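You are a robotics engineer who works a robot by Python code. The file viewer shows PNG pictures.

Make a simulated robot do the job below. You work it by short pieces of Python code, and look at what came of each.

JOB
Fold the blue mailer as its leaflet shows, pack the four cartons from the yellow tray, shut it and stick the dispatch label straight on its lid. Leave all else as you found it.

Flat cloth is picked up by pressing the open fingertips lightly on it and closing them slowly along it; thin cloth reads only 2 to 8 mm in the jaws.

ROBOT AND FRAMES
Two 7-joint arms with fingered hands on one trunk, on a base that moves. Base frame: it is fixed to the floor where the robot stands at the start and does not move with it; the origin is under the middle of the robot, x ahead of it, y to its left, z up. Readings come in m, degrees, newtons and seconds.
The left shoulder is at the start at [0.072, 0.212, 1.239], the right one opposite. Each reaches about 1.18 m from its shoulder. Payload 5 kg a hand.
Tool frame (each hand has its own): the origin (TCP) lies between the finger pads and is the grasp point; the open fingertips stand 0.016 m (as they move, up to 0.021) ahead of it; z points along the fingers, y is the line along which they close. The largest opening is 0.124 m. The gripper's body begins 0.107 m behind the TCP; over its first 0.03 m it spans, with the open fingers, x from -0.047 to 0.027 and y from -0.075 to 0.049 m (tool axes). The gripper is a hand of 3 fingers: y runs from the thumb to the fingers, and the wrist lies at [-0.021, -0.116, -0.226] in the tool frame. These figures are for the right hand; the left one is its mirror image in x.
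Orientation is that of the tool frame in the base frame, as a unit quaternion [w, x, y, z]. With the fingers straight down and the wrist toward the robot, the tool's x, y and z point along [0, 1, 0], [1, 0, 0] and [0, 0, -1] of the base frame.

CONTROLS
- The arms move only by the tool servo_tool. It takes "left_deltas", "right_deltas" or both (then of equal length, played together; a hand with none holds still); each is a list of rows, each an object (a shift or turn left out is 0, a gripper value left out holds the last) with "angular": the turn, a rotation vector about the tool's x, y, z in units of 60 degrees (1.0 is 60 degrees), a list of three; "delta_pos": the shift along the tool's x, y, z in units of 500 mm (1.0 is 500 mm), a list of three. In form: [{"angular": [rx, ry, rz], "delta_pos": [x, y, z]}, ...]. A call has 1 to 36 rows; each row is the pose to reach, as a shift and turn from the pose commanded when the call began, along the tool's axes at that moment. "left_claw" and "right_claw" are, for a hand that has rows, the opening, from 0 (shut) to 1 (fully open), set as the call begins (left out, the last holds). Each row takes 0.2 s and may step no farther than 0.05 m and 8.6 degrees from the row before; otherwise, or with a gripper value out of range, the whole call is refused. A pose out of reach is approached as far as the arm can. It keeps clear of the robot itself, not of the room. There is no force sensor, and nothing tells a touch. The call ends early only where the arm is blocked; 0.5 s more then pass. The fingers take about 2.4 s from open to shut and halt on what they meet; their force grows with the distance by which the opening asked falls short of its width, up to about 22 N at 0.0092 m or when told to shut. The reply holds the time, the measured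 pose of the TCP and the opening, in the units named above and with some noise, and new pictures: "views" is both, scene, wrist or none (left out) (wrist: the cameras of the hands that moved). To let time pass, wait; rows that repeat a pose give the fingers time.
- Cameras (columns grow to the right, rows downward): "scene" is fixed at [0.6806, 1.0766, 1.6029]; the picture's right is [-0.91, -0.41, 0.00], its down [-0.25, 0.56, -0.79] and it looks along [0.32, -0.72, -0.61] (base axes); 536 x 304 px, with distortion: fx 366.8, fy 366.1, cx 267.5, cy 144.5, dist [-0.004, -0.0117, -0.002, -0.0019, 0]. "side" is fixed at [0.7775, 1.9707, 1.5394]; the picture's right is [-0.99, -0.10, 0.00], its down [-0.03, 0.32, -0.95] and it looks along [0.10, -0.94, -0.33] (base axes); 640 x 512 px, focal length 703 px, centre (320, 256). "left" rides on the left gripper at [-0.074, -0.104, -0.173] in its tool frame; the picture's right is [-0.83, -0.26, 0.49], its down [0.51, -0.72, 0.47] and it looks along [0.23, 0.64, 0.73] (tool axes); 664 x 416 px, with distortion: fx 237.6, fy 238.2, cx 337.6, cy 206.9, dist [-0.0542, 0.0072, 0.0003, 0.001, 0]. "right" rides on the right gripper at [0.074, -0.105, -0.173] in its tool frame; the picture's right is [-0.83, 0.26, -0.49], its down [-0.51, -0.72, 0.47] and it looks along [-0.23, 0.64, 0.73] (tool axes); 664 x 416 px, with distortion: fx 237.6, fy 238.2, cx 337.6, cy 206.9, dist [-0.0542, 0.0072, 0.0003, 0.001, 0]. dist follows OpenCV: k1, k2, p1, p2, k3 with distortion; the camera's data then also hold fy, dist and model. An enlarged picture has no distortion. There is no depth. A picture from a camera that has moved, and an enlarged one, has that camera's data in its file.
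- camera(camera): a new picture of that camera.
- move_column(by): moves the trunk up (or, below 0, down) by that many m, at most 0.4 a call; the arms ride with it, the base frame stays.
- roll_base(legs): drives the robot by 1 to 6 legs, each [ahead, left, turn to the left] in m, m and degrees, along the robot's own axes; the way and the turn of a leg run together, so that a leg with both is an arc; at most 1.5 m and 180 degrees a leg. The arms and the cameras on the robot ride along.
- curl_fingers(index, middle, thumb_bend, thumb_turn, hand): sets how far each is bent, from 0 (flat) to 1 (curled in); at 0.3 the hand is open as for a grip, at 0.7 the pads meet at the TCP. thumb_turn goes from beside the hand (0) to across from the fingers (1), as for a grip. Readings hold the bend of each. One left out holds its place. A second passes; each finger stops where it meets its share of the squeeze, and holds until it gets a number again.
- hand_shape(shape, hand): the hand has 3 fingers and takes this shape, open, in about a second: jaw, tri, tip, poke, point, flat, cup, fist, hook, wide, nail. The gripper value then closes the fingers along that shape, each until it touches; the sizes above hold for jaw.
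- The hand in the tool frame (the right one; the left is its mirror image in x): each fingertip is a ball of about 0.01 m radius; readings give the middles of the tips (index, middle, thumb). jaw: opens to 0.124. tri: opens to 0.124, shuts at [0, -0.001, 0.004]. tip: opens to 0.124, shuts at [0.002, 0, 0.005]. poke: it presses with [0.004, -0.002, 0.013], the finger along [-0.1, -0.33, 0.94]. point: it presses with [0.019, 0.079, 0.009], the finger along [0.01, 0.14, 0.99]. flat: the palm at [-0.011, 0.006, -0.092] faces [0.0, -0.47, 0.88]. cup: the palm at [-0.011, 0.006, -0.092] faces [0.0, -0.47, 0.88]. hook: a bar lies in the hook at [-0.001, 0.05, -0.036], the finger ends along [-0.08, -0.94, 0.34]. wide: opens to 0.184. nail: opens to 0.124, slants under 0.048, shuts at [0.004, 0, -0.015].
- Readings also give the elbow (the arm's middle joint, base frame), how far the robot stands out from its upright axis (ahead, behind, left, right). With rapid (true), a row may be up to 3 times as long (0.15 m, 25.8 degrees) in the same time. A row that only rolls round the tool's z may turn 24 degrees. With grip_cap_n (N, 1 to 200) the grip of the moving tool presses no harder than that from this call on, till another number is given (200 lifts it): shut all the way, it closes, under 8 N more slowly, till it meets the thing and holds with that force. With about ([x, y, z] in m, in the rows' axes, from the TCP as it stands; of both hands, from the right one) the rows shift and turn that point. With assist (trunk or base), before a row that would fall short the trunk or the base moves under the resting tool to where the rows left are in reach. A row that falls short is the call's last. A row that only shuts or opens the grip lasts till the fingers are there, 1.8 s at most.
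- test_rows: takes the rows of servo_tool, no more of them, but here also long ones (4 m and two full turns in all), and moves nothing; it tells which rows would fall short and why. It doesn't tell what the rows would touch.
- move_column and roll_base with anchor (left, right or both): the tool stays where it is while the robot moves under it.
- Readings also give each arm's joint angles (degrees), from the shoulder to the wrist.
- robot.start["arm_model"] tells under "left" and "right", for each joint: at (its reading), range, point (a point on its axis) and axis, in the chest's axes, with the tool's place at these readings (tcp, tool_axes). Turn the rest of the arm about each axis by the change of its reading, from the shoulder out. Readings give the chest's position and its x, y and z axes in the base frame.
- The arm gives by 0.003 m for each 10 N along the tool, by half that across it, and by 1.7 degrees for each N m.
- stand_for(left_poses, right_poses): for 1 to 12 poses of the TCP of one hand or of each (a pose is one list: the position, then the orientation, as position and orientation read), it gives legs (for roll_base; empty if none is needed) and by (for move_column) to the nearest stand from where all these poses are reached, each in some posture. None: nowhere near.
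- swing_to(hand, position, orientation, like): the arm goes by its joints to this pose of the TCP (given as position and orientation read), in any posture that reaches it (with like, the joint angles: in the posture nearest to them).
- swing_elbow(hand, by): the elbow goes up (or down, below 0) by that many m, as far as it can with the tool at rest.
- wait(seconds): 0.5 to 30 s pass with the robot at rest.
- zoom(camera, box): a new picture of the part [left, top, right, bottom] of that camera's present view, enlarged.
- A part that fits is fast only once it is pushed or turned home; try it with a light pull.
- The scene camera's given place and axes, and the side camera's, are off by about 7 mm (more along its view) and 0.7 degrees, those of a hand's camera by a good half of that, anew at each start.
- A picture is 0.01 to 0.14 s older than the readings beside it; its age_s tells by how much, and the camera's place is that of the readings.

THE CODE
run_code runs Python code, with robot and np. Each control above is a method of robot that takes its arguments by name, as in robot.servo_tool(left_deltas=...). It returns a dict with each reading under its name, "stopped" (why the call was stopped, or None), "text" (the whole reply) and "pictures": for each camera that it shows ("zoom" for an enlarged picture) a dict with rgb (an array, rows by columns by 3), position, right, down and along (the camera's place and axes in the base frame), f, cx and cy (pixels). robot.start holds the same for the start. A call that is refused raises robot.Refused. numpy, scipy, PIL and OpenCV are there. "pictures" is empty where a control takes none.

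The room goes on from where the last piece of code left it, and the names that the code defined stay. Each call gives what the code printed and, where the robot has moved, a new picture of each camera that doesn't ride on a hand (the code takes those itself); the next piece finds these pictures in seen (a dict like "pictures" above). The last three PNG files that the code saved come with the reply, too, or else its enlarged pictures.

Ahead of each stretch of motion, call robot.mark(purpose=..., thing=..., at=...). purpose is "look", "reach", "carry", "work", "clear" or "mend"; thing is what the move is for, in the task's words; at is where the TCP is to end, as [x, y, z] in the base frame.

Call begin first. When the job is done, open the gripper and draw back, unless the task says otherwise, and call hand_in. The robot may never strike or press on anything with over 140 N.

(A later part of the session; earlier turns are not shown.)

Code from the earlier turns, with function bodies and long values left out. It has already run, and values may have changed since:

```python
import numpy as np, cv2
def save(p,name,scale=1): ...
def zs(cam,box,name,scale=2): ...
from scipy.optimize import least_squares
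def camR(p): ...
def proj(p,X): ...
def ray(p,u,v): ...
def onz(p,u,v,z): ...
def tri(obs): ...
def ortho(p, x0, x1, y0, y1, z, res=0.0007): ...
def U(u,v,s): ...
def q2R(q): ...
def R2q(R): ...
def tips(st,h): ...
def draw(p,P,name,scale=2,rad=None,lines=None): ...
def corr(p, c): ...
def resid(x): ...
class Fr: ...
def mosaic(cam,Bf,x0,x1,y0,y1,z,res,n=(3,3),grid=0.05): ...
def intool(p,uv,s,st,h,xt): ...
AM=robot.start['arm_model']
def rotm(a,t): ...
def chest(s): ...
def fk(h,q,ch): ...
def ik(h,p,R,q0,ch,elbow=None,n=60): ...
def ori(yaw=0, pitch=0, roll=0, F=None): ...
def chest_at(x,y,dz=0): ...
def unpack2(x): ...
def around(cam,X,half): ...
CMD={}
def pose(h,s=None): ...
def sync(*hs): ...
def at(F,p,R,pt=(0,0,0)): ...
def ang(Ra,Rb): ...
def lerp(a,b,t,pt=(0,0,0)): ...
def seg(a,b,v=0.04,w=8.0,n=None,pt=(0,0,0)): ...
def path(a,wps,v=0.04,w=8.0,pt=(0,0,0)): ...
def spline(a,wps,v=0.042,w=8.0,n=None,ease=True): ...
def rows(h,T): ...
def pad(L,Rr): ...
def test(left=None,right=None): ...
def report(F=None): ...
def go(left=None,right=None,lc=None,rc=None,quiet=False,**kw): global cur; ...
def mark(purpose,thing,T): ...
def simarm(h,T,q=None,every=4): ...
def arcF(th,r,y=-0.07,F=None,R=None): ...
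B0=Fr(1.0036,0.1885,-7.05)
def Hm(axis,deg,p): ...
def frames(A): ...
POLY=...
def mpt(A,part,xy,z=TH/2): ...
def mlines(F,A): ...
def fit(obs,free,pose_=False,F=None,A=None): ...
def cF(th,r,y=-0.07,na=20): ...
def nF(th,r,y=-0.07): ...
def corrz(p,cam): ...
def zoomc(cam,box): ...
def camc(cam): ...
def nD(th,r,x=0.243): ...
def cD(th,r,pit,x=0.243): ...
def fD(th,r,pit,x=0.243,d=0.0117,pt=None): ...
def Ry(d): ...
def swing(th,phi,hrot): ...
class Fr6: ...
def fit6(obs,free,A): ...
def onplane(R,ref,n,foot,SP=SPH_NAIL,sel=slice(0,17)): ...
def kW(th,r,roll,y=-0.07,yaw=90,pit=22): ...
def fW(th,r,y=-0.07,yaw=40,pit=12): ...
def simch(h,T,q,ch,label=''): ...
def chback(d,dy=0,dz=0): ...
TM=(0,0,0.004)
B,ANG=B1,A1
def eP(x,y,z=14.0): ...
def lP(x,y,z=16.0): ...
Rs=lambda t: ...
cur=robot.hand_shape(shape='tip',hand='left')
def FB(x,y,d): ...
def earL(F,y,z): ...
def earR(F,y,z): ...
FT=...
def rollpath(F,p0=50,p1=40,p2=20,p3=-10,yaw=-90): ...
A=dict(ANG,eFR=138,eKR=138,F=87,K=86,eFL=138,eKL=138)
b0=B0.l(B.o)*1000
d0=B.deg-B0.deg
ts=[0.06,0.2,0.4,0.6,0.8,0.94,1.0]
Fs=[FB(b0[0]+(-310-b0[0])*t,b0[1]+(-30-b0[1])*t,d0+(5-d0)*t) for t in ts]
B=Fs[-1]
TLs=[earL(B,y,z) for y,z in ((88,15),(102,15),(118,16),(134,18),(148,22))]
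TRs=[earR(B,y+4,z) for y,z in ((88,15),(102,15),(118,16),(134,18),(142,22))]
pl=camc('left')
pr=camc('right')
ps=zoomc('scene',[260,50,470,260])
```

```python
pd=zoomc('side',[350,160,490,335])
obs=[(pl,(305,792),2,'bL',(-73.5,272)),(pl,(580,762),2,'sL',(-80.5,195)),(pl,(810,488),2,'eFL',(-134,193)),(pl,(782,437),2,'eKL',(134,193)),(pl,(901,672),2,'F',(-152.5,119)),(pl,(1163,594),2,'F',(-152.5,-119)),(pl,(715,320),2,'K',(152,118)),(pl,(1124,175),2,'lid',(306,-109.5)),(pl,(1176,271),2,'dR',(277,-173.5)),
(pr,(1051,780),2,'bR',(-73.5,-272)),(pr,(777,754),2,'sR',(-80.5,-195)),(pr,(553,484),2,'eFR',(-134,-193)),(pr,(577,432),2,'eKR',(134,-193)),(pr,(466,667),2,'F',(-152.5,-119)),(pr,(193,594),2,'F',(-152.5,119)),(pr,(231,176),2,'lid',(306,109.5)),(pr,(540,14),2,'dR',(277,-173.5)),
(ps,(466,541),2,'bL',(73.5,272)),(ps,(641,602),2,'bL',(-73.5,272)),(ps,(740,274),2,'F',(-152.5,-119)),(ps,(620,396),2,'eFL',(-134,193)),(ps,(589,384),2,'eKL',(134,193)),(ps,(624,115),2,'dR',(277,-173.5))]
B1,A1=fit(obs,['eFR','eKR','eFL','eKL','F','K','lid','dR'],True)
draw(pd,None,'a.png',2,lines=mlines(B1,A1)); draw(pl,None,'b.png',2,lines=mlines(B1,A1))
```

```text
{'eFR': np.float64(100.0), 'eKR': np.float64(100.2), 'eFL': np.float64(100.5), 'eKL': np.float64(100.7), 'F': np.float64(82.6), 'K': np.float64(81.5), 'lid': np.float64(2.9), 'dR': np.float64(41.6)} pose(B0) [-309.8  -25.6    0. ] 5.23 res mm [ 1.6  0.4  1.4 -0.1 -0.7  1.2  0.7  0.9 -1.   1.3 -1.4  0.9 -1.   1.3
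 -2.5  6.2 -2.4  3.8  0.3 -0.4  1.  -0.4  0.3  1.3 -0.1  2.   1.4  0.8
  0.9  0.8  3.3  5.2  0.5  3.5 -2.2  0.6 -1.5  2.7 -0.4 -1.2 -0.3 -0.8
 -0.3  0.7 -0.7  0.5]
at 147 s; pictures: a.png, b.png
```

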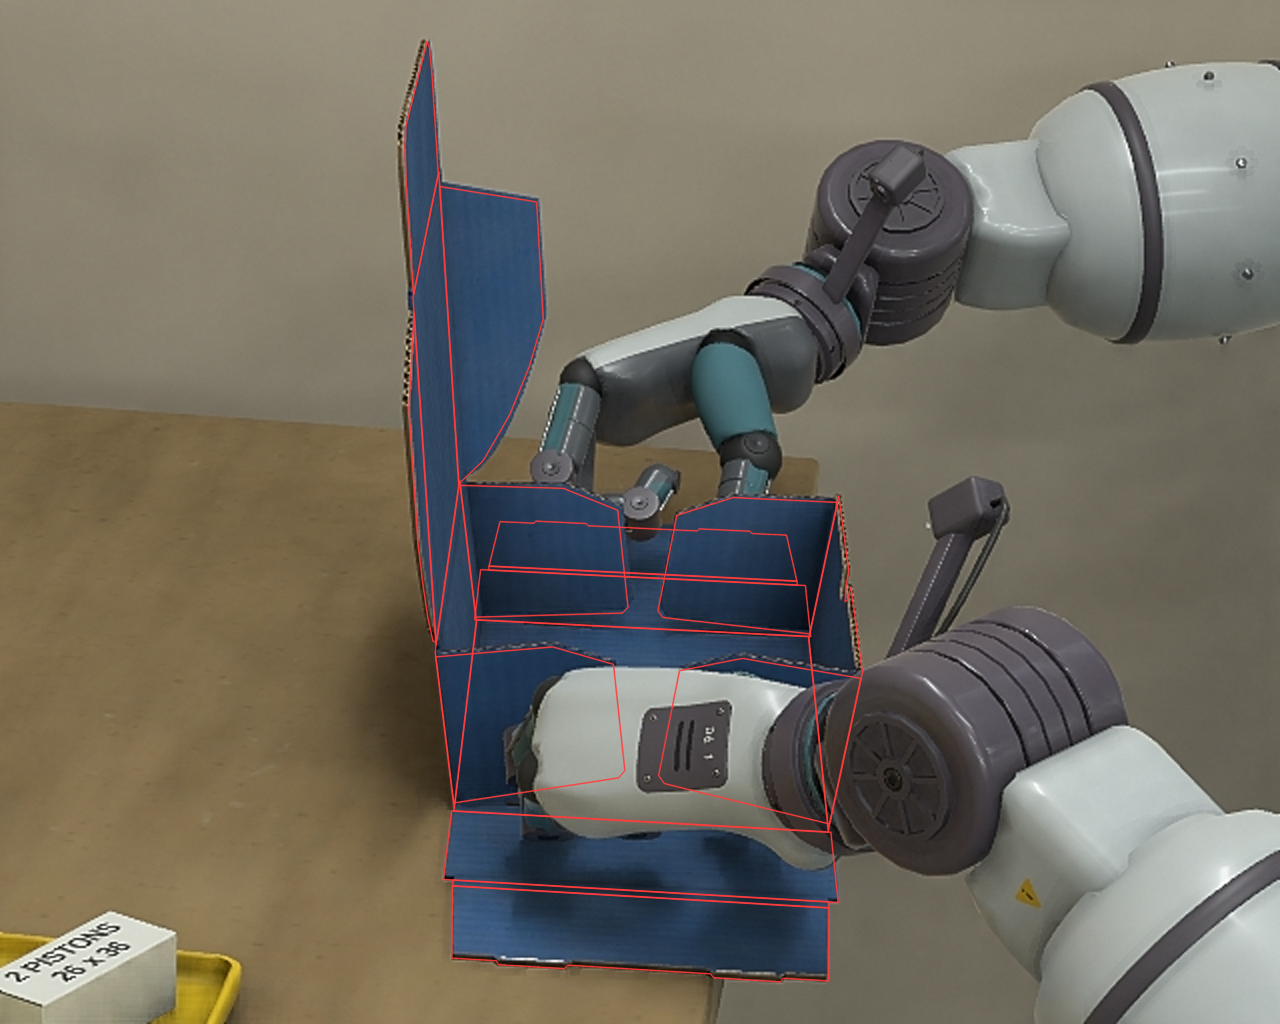

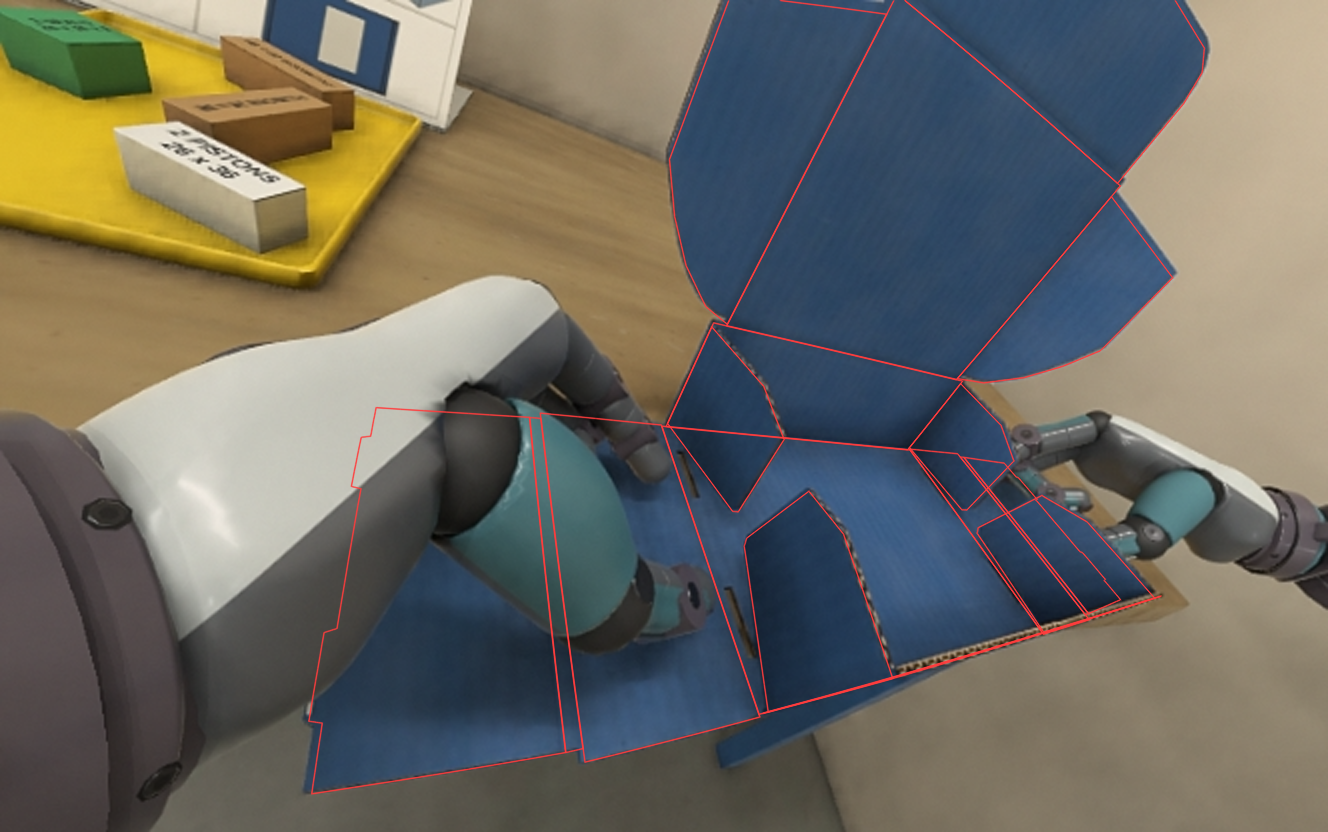

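```python
B,ANG=B1,A1
def jawS(w,h='left'):
    "sphere model (tool frame, m) of the jaw shape with tips at +-w (mm)"
    S=[]
    for x in (9,-16):
        pip=np.array([43+0.28*w,-43]); tip=np.array([w,5]); dip=tip+(pip-tip)*0.38
        S+=[(x,*tip,10),(x,*dip,11.5),(x,*((dip+pip)/2),10.5),(x,*pip,12.5),(x+2,*((pip+[40,-100])/2),11),(x+2,40,-100,14)]
    tip=np.array([-w,3]); ip=np.array([-(40+0.33*w),-57]); hub=tip+(ip-tip)*0.33
    S+=[(0,*tip,10.5),(0,*hub,12.5),(0,*((hub+ip)/2),11),(2,*ip,16),(2,-42,-80,19),(2,-40,-100,21)]
    S+=[(10,10,-112,20),(-16,10,-112,20),(8,-30,-135,22),(-22,-30,-135,25),(-10,-72,-170,38),(-21,-116,-226,58),(74,-110,-183,22)]
    S=np.array(S,float)/1000
    if h=='left': S[:,0]*=-1
    return S
def wS(T,S): return T[0]+S[:,:3]@T[1].T
def tabclear(T,S):
    P=B0.l(wS(T,S)); dx=np.maximum(-0.368-P[:,0],0); dz=np.maximum(P[:,2],0)+np.maximum(-0.11-P[:,2],0)
    d=np.hypot(dx,dz)-S[:,3]; return round(d.min()*1000),int(d.argmin())
def boxclear(T,S,F=None,A=None,parts=None):
    F=B if F is None else F; A=ANG if A is None else A; M=frames(A); P=F.l(wS(T,S)); out={}
    for k,pl_ in POLY.items():
        if parts and k not in parts: continue
        Q=(P-M[k][:3,3])@M[k][:3,:3]*1000; c=np.array(pl_,np.float32)
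        d=[np.hypot(max(0,-cv2.pointPolygonTest(c,(float(q[0]),float(q[1])),True)),q[2]-1.2)-1.2-r*1000 for q,r in zip(Q,S[:,3])]
        out[k]=(round(min(d),1),int(np.argmin(d)))
    return out
def near(T,S,lim=8,**k): return {a:b for a,b in boxclear(T,S,**k).items() if b[0]<lim}
def FTp(w,h='left'): return np.array([0.0035 if h=='left' else -0.0035,w/1000,0.005])
def fP(x,y,z,yaw,p,w=71.5): return at(B,np.array([x,y,z])/1000,ori(yaw,p,0),FTp(w))
# right hand
RH=ori(8,0,15)
def rP(x,y,z,R): return at(B,np.array([x,y,z])/1000,R,TM)
TR=spline(CMD['right'],[rP(-10,-150,60,ori(0,0,50)),rP(-24,-132,100,ori(3,0,36)),rP(-20,-70,98,ori(6,0,22)),rP(0,-33,50,RH),rP(3,-30,17,RH)])
S=jawS(33,'right')
for i,T in enumerate(TR): print(i,near(T,S))
simarm('right',TR,every=5)
TL=spline(CMD['left'],[at(B,[-0.045,0.235,0.05],ori(-12,5,-45)),at(B,[-0.125,0.31,0.015],ori(-35,25,-25)),fP(-92,296,-22,-60,50)])
for i,T in enumerate(TL): print(i,near(T,S*[-1,1,1,1]),tabclear(T,S*[-1,1,1,1]))
qL=simarm('left',TL,every=3); print(len(TL),len(TR))
```

```text
0 {}
1 {}
2 {}
3 {}
4 {}
5 {}
6 {}
7 {'base': (np.float64(-0.5), 6)}
0 [ 41.  70. -26. 103. 116. -38.   8.] 0.0 elbow [-0.82 -0.5   0.22] fore [-0.57 -0.43  0.19]
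5 [ 64.  64. -41. 122.  63. -61.  42.] 0.0 elbow [-0.73 -0.48  0.22] fore [-0.54 -0.3   0.26]
7 [ 63.  59. -45. 119.  55. -59.  41.] 0.0 elbow [-0.72 -0.46  0.19] fore [-0.53 -0.28  0.22]
0 {'sL': (np.float64(5.3), 6)} (8, 6)
1 {} (22, 6)
2 {} (27, 6)
3 {} (27, 6)
4 {} (34, 6)
5 {} (48, 6)
6 {} (50, 6)
7 {} (50, 6)
8 {} (52, 6)
9 {} (53, 6)
10 {} (54, 6)
11 {} (54, 6)
0 [ 35.  25. -22. 125.  36. -58.  60.] 0.0 elbow [-0.79  0.56 -0.04] fore [-0.59  0.42  0.07]
3 [ 28.  42. -17. 135.  44. -54.  48.] 0.0 elbow [-0.84  0.68  0.03] fore [-0.65  0.52  0.12]
6 [ 12.  54. -14. 138.  41. -30.  29.] 0.0 elbow [-0.93  0.75  0.1 ] fore [-0.73  0.57  0.12]
9 [ 17.  67. -33. 127.  41.   7.  11.] 0.0 elbow [-0.89  0.8   0.18] fore [-0.71  0.62  0.09]
11 [ 27.  68. -47. 119.  31.  21.  11.] 0.0 elbow [-0.86  0.8   0.19] fore [-0.69  0.63  0.06]
12 8
at 147 s; pictures: none, as the robot has not moved
```

```python
def liftpath(y0=-82,p0=48):
    P=[(-66,268,-25,y0,p0,71.5),(-64,250,-22,y0,p0,71.5),(-63,250,-5,y0,p0,71.5),(-60,249,14,y0,p0,71.5),(-56,244,35,y0,p0,71.5),(-50,236,55,y0-1,p0,68),(-42,224,74,y0-2,p0,63),(-32,209,91,y0-4,p0,58),(-20,191,105,y0-6,p0,53),(-8,170,115,-90,p0,48),(0,149,120,-90,p0,45),(0,128,121,-90,p0,45)]
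    return [fP(*a) for a in P],[a[-1] for a in P]
TL=spline(CMD['left'],[at(B,[-0.02,0.235,0.055],ori(-20,5,-42)),at(B,[-0.075,0.31,0.03],ori(-52,22,-20)),fP(-76,298,-18,-82,48)])
for i,T in enumerate(TL): print(i,near(T,S*[-1,1,1,1]),tabclear(T,S*[-1,1,1,1]))
qL=simarm('left',TL,every=3)
TT,ww=liftpath()
for T,w in zip(TT,ww): print(tabclear(T,jawS(w)),near(T,jawS(w),parts=['bL','sL','dL','eKL','eFL']),(B.l(wS(T,jawS(w))[12])*1000).round())
q=simarm('left',TT,qL,every=3)
q=simarm('left',path(TT[-1],[at(B,[0,0.10,0.07],ori(-90,20,0)),at(B,[0,0.118,0.04],ori(-90,-10,0))]),q,every=3)
```

```text
0 {'sL': (np.float64(5.0), 6)} (7, 6)
1 {} (23, 6)
2 {} (32, 6)
3 {} (34, 6)
4 {} (34, 6)
5 {} (31, 6)
6 {} (27, 6)
7 {} (23, 6)
8 {} (20, 6)
9 {} (16, 6)
10 {} (16, 6)
11 {} (21, 7)
12 {} (26, 7)
13 {} (28, 6)
0 [ 37.  26. -23. 124.  38. -57.  59.] 0.0 elbow [-0.78  0.56 -0.04] fore [-0.58  0.42  0.08]
3 [ 40.  42. -22. 126.  58. -57.  39.] 0.0 elbow [-0.77  0.68  0.04] fore [-0.57  0.52  0.14]
6 [ 34.  53. -21. 129.  69. -45.  12.] 0.0 elbow [-0.81  0.74  0.1 ] fore [-0.62  0.57  0.15]
9 [ 26.  57. -19. 124.  99. -34. -36.] 0.0 elbow [-0.85  0.76  0.12] fore [-0.64  0.61  0.12]
12 [ 20.  44. -11. 110. 122. -54. -82.] 0.0 elbow [-0.89  0.69  0.04] fore [-0.64  0.61  0.03]
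13 [ 21.  42. -10. 107. 124. -58. -87.] 0.0 elbow [-0.89  0.68  0.03] fore [-0.63  0.61  0.01]
(10, 6) {'bL': (np.float64(6.4), 7)} [ -83.  364. -130.]
(6, 6) {'bL': (np.float64(-4.7), 8)} [ -81.  346. -127.]
(5, 6) {'bL': (np.float64(-9.1), 7)} [ -80.  346. -110.]
(8, 6) {'bL': (np.float64(1.6), 0)} [-77. 345. -91.]
(26, 6) {} [-73. 340. -70.]
(26, 12) {} [-65. 327. -45.]
(14, 12) {} [-54. 309. -18.]
(0, 12) {'bL': (np.float64(1.4), 12)} [-41. 288.   6.]
(17, 12) {} [-26. 263.  28.]
(34, 12) {} [-11. 236.  45.]
(44, 12) {} [ -3. 211.  54.]
(45, 12) {} [ -3. 190.  55.]
0 [ 24.  40. -14. 106. 121. -56. -86.] 0.0 elbow [-0.87  0.67  0.02] fore [-0.62  0.58  0.  ]
3 [ 26.  41. -15. 110. 119. -53. -80.] 0.0 elbow [-0.85  0.67  0.02] fore [-0.61  0.58  0.03]
6 [ 34.  42. -18. 113. 117. -52. -71.] 0.0 elbow [-0.8   0.68  0.03] fore [-0.57  0.56  0.07]
9 [ 48.  37. -26. 108. 115. -55. -64.] 0.0 elbow [-0.71  0.64  0.04] fore [-0.49  0.51  0.1 ]
11 [ 52.  34. -29. 107. 111. -53. -61.] 0.0 elbow [-0.68  0.62  0.03] fore [-0.47  0.48  0.11]
0 [ 57.  35. -35. 108. 104. -52. -53.] 0.0 elbow [-0.66  0.62  0.05] fore [-0.46  0.46  0.13]
3 [ 72.  32. -49. 108.  84. -60. -31.] 0.0 elbow [-0.57  0.6   0.11] fore [-0.42  0.39  0.19]
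6 [ 82.  29. -59. 106.  74. -76. -19.] 0.0 elbow [-0.52  0.57  0.16] fore [-0.39  0.34  0.23]
7 [ 85.  27. -63. 104.  72. -81. -17.] 0.0 elbow [-0.5   0.55  0.17] fore [-0.38  0.32  0.24]
at 147 s; pictures: none, as the robot has not moved
```

```python
TR=spline(CMD['right'],[rP(-10,-150,60,ori(0,0,50)),rP(-24,-132,100,ori(3,0,36)),rP(-20,-70,98,ori(6,0,22)),rP(0,-33,50,RH),rP(3,-30,17,RH)],n=11)+[rP(3,-30,10,RH),rP(3,-30,3.5,RH)]
TL=spline(CMD['left'],[at(B,[-0.02,0.235,0.055],ori(-20,5,-42)),at(B,[-0.08,0.315,0.03],ori(-52,22,-20)),fP(-80,305,-20,-82,48)])
mark('reach','left side panel of the mailer',TL); go(left=TL,right=TR,quiet=True)
cur=robot.hand_shape(shape='jaw',hand='left'); report()
pl=camc('left'); pr=camc('right'); pd=zoomc('side',[350,160,490,335])
draw(pl,tips(cur,'left'),'a.png',2,0.01,mlines(B,ANG)); draw(pr,tips(cur,'left'),'b.png',2,0.01,mlines(B,ANG)); draw(pd,tips(cur,'left'),'c.png',2,0.01,mlines(B,ANG))
```

```text
left tcp [-91.1 355.6 -65.4] err [-0.4  0.   4.4] 0.3 gap 0.1226 [0.3, 0.33, 0.3, 0.97] q [ 20  41  -8 107 123 -59 -87] elbow(B0) [-0.89  0.68  0.02]
   tips [[-91.5, 304.6, -15.0], [-68.4, 309.6, -19.7], [-97.9, 400.7, -119.6]] tool [[-7.6, 71.2, 4.0], [16.0, 66.5, 5.9], [-0.5, -70.8, 2.1]]
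right tcp [  5.6 -30.3  21.5] err [ 2.4  0.7 14.1] 0.2 gap 0.0456 [0.54, 0.93, 0.55, 1.0] q [ 62  58 -44 119  55 -60  40] elbow(B0) [-0.72 -0.45  0.18]
   tips [[38.4, -24.4, 16.3], [5.2, -57.2, 73.0], [-27.5, -33.9, 17.3]] tool [[-0.1, 33.3, 5.4], [-12.5, -4.2, -56.6], [0.0, -33.3, 4.3]]
t 151.0 chest [-0.908  0.156  0.4  ] stopped None
at 151 s; pictures: scene, side, a.png, b.png, c.png
```

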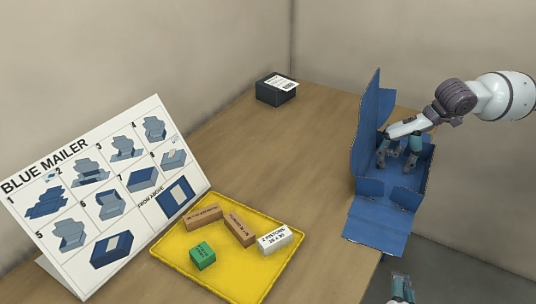

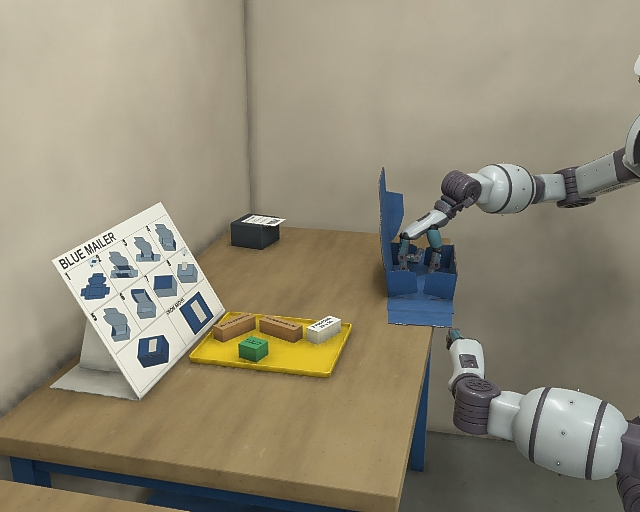

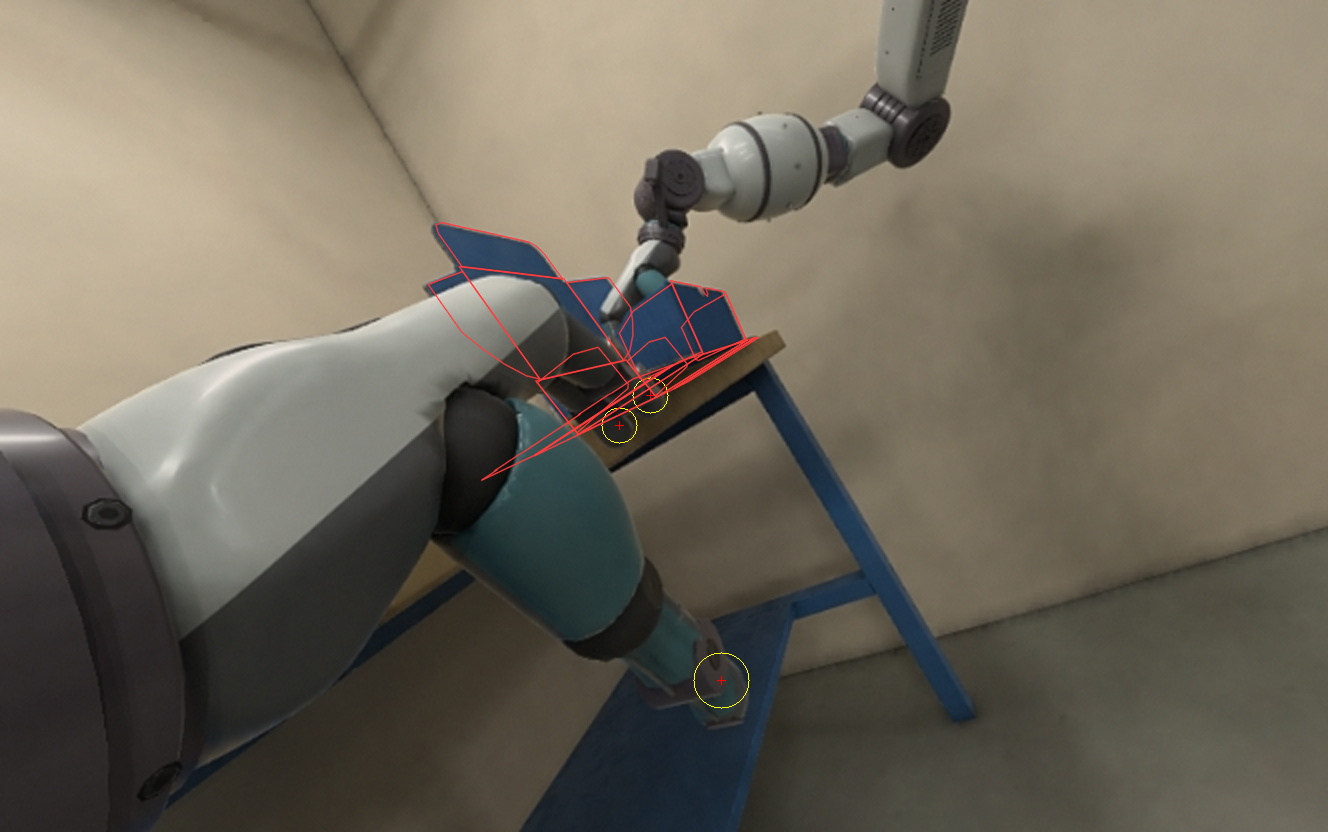

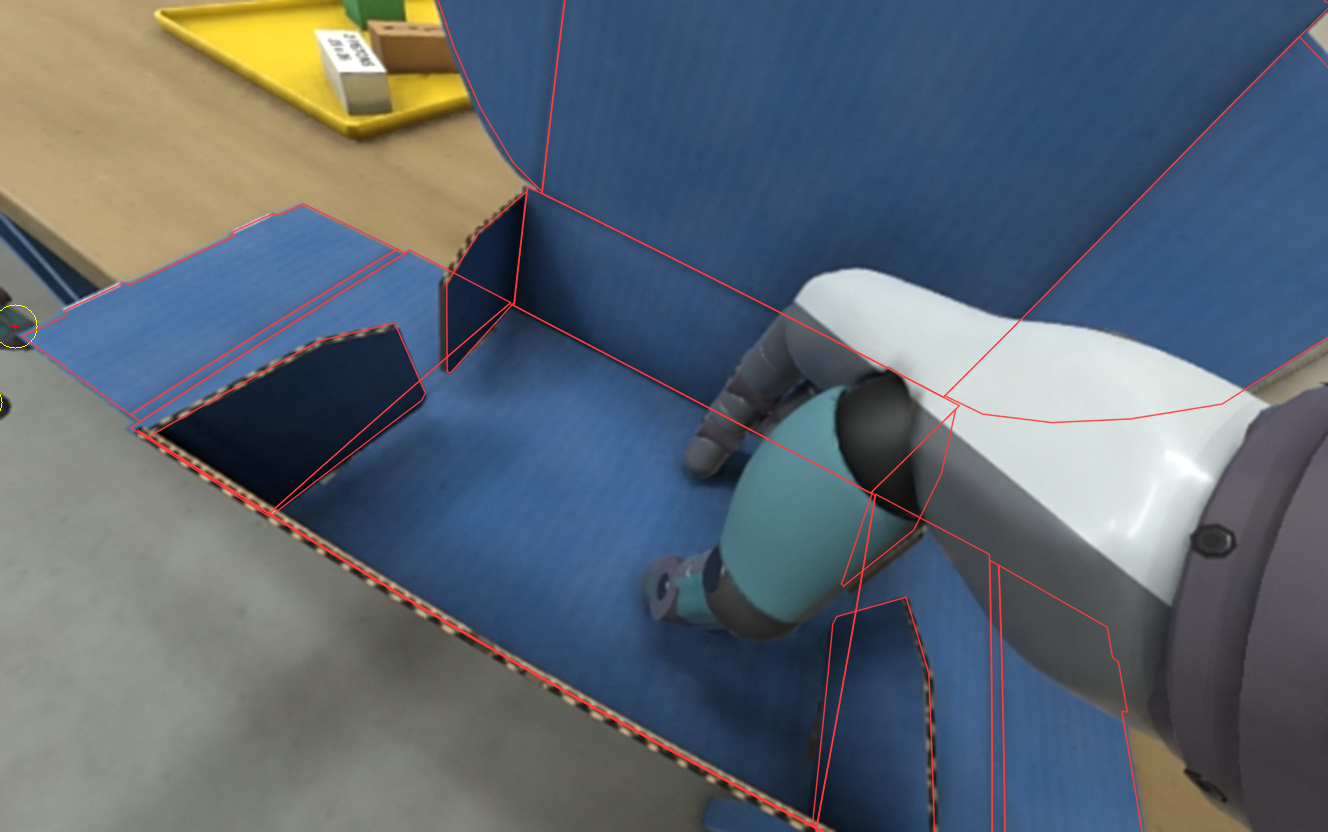

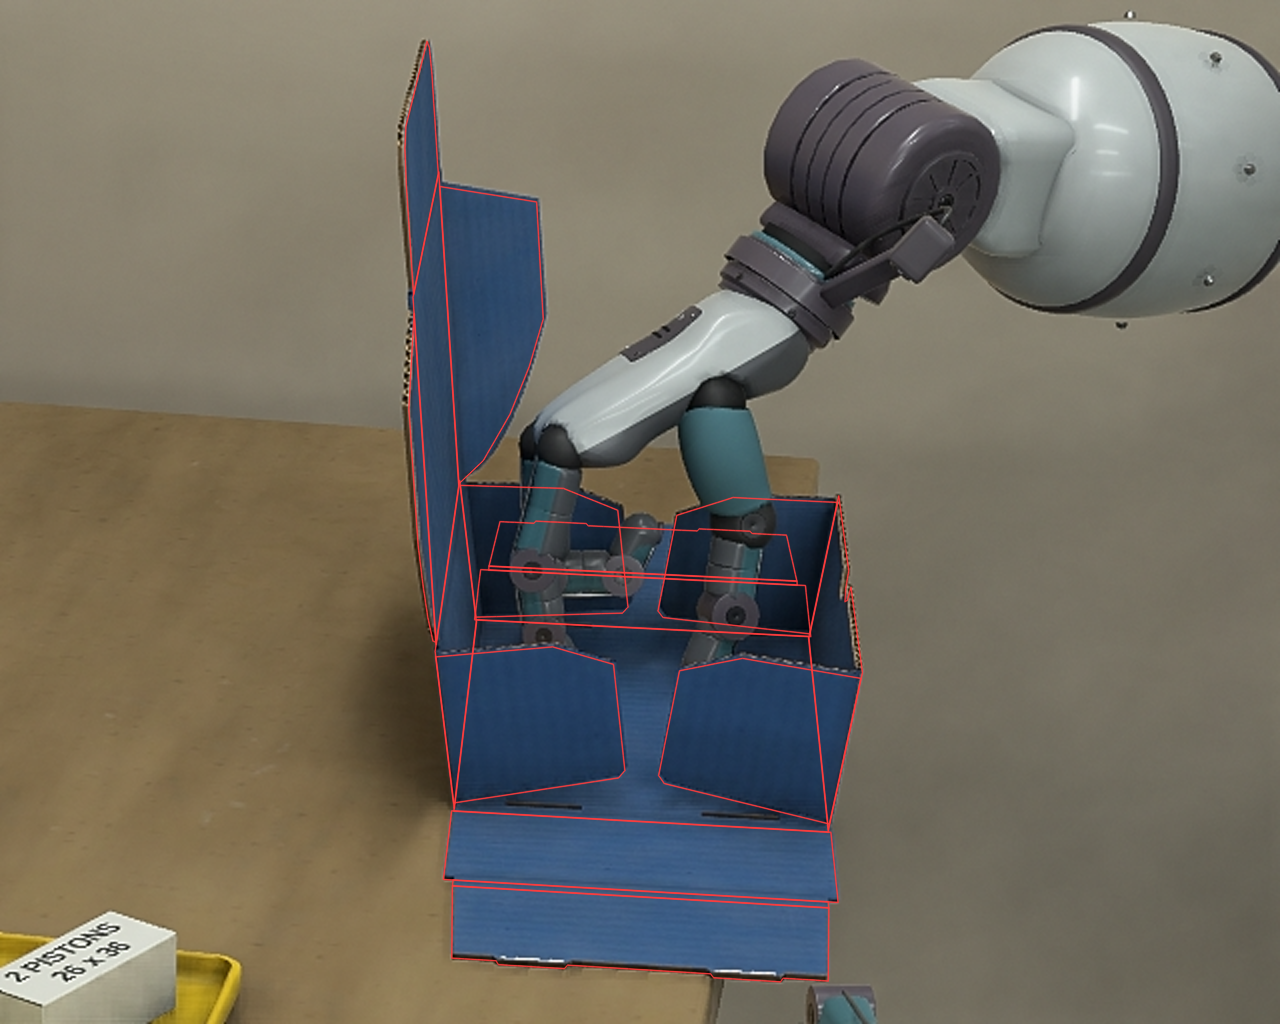

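```python
P1=[(-72,283,-29),(-68,262,-31),(-67,249,-26),(-66,248,-10),(-64,247,10),(-61,243,31),(-57,235,51)]
TL=[fP(*a,-82,48) for a in P1]
mark('work','left side panel of the mailer',TL); go(left=TL)
pr=camc('right'); ps=zoomc('scene',[300,90,480,290]); pd=zoomc('side',[350,160,490,335])
A=dict(ANG,sL=20,aL=8,bL=8)
draw(pr,tips(cur,'left'),'a.png',2,0.01,mlines(B,A)); draw(ps,tips(cur,'left'),'b.png',2,0.01,mlines(B,A)); draw(pd,tips(cur,'left'),'c.png',2,0.01,mlines(B,A))
```

```text
left tcp [-65.  289.5   3. ] err [2.6 3.9 1.8] 0.3 gap 0.1189 [0.3, 0.3, 0.33, 0.97] q [ 28  41 -14 112 117 -52 -75] elbow(B0) [-0.84  0.67  0.02]
   tips [[-66.7, 238.4, 53.5], [-41.2, 241.1, 53.1], [-71.9, 334.6, -51.2]] tool [[-8.8, 71.2, 3.8], [16.8, 71.5, 4.8], [-0.5, -70.8, 2.1]]
right tcp [  5.9 -30.   21.5] err [ 2.7  1.  14.1] 0.5 gap 0.0471 [0.54, 0.93, 0.55, 1.0] q [ 62  58 -44 119  55 -61  40] elbow(B0) [-0.72 -0.45  0.18]
   tips [[38.6, -24.1, 16.0], [5.8, -56.8, 73.1], [-27.3, -33.6, 17.6]] tool [[-0.1, 33.3, 5.4], [-12.5, -4.2, -56.6], [0.0, -33.3, 4.3]]
t 153.7 chest [-0.908  0.156  0.4  ] stopped None
at 154 s; pictures: scene, side, a.png, b.png, c.png
```

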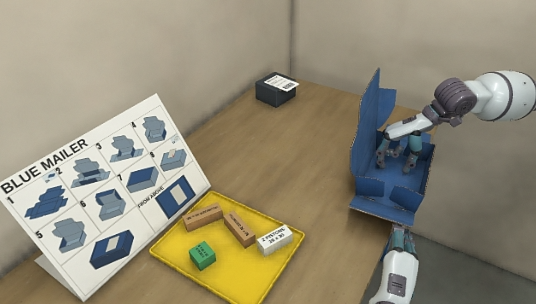

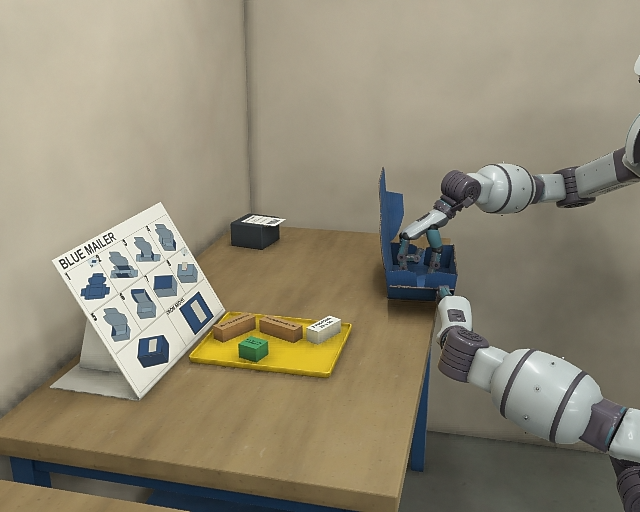

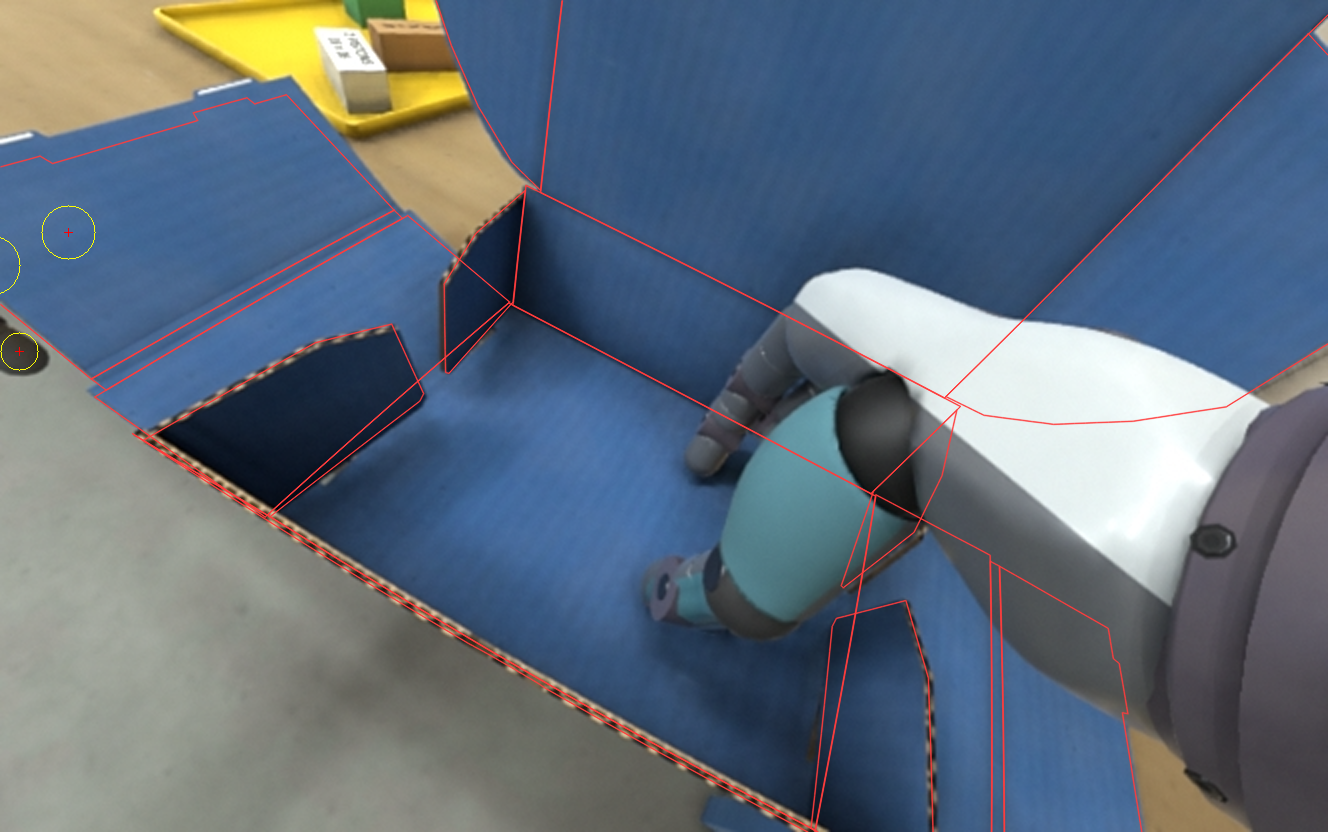

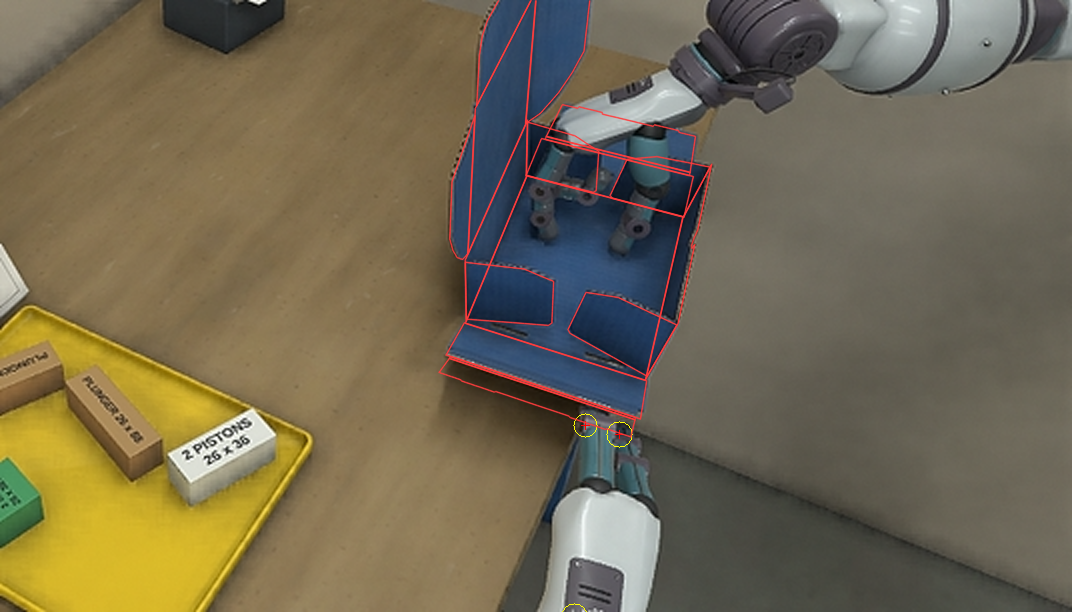

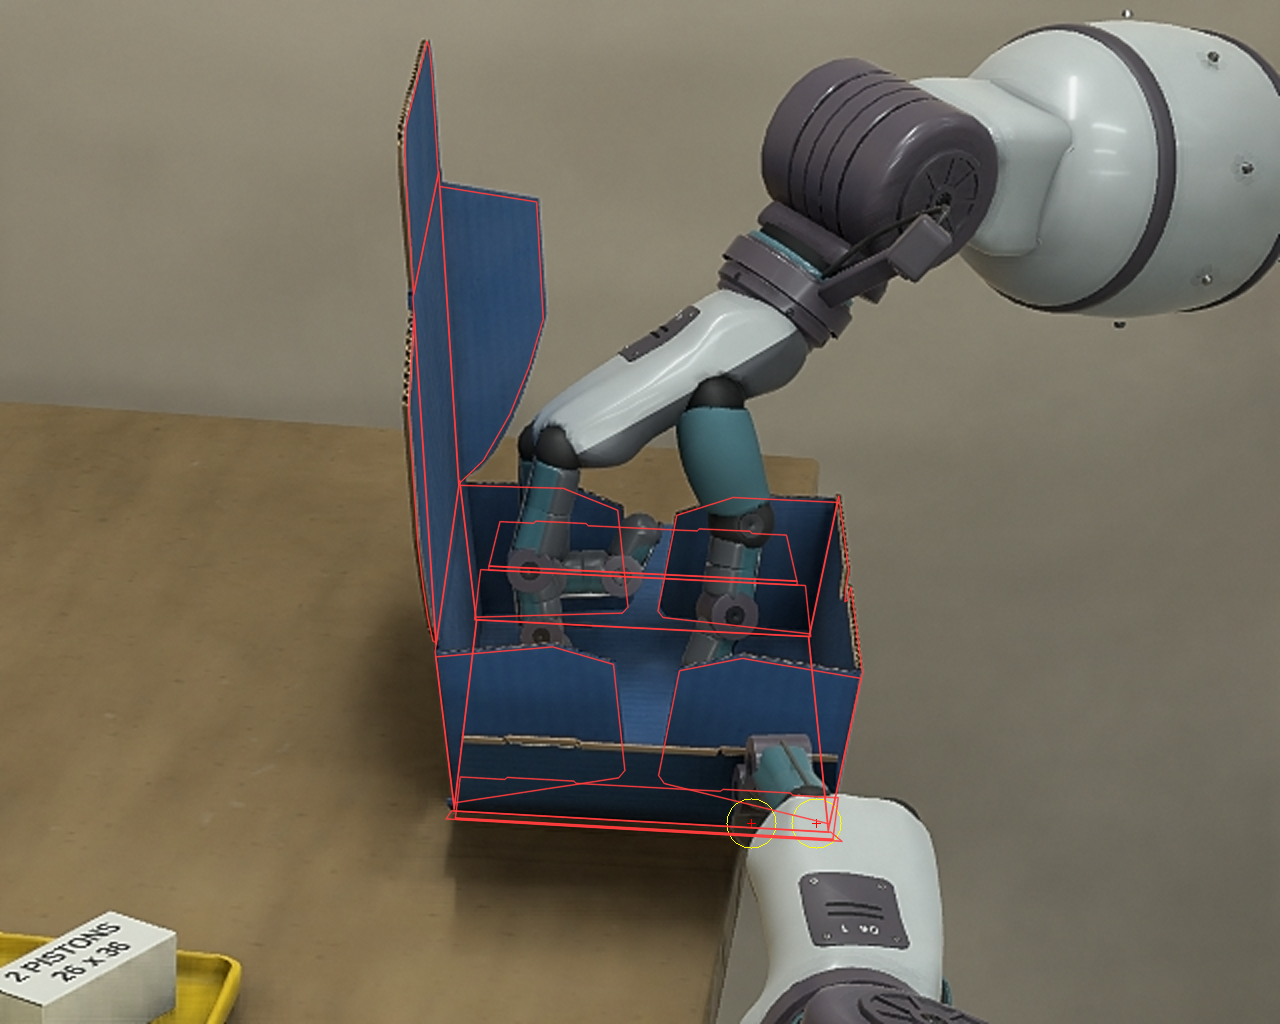

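```python
def fitS(obs,s='L',A=None):
    A=dict(ANG if A is None else A)
    def un(x): return dict(A,**{'s'+s:x[0],'a'+s:x[1]/2,'b'+s:x[1]/2})
    def rs(x):
        a=un(x);r=[]
        for p,uv,sc_,part,xy in obs:
            Xw=B.w(mpt(a,part,xy)); r+=list((proj(p,Xw)[0]-U(*uv,sc_))*((Xw-p['position'])@p['along'])/p['f']*1000)
        return np.array(r)
    so=least_squares(rs,[A['s'+s],A['a'+s]*2]); a=un(so.x); print('wall, rel',so.x.round(1),'res',so.fun.round(1))
    sg=1 if s=='L' else -1
    print('top',(mpt(a,'s'+s,(0,sg*195))*1000).round(1),'edge',(mpt(a,'b'+s,(0,sg*272))*1000).round(1)); return a
A=fitS([(pr,(290,76),2,'bL',(73.5,272)),(pr,(408,210),2,'sL',(80.5,195)),(pr,(88,388),2,'sL',(-80.5,195)),(pd,(464,738),2,'bL',(73.5,272)),(pd,(838,757),2,'bL',(-73.5,272))],A=A)
print(boxclear(pose('left'),jawS(71.5),A=A,parts=['bL','sL']))
```

```text
wall, rel [23.7 20.5] res [ 0.3 -1.4  0.3 -0.3  0.5  1.1 -0.8  0.1  0.4  0.7]
top [  0.  188.7  31. ] edge [  0.  244.6  83.8]
{'sL': (np.float64(42.1), 0), 'bL': (np.float64(5.8), 0)}
at 154 s; pictures: none, as the robot has not moved
```

```python
P2=[(-55,224,70,-82,48,69),(-51,210,86,-83,48,64),(-44,193,100,-84,48,59),(-33,173,110,-86,49,54),(-20,152,116,-88,50,49),(-8,131,117,-90,51,44),(-2,112,113,-90,52,40)]
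TL=[fP(*a) for a in P2]
print([tabclear(T,jawS(a[-1])) for T,a in zip(TL,P2)])
mark('work','left side panel of the mailer',TL); go(left=TL,lc=0.475)
pr=camc('right'); ps=zoomc('scene',[300,90,480,290]); pl=camc('left')
A=dict(ANG,sL=68,aL=33,bL=33)
draw(pr,tips(cur,'left'),'a.png',2,0.01,mlines(B,A)); draw(ps,tips(cur,'left'),'b.png',2,0.01,mlines(B,A)); draw(pl,tips(cur,'left'),'c.png',2,0.01,mlines(B,A))
```

```text
[(31, 12), (23, 12), (16, 12), (20, 12), (32, 12), (39, 12), (41, 12)]
left tcp [ -9.6 143.8  86.4] err [-4.1  3.2  1.8] 0.4 gap 0.0549 [0.54, 0.51, 0.52, 1.0] q [ 49  30 -28 106 112 -54 -65] elbow(B0) [-0.7   0.58  0.01]
   tips [[-18.2, 118.9, 110.6], [6.1, 116.3, 114.7], [-10.2, 164.5, 54.2]] tool [[-8.4, 34.4, 4.8], [16.0, 39.1, 4.3], [-0.9, -38.1, 3.4]]
right tcp [  5.6 -29.6  19.3] err [ 2.5  1.4 11.9] 0.3 gap 0.0433 [0.54, 0.93, 0.54, 1.0] q [ 62  58 -44 119  55 -60  40] elbow(B0) [-0.72 -0.46  0.18]
   tips [[38.2, -23.5, 13.1], [5.1, -56.4, 70.9], [-28.1, -33.4, 16.0]] tool [[-0.1, 33.1, 6.4], [-12.5, -4.2, -56.6], [0.1, -34.0, 3.4]]
t 155.6 chest [-0.908  0.157  0.4  ] stopped None
at 156 s; pictures: scene, side, a.png, b.png, c.png
```

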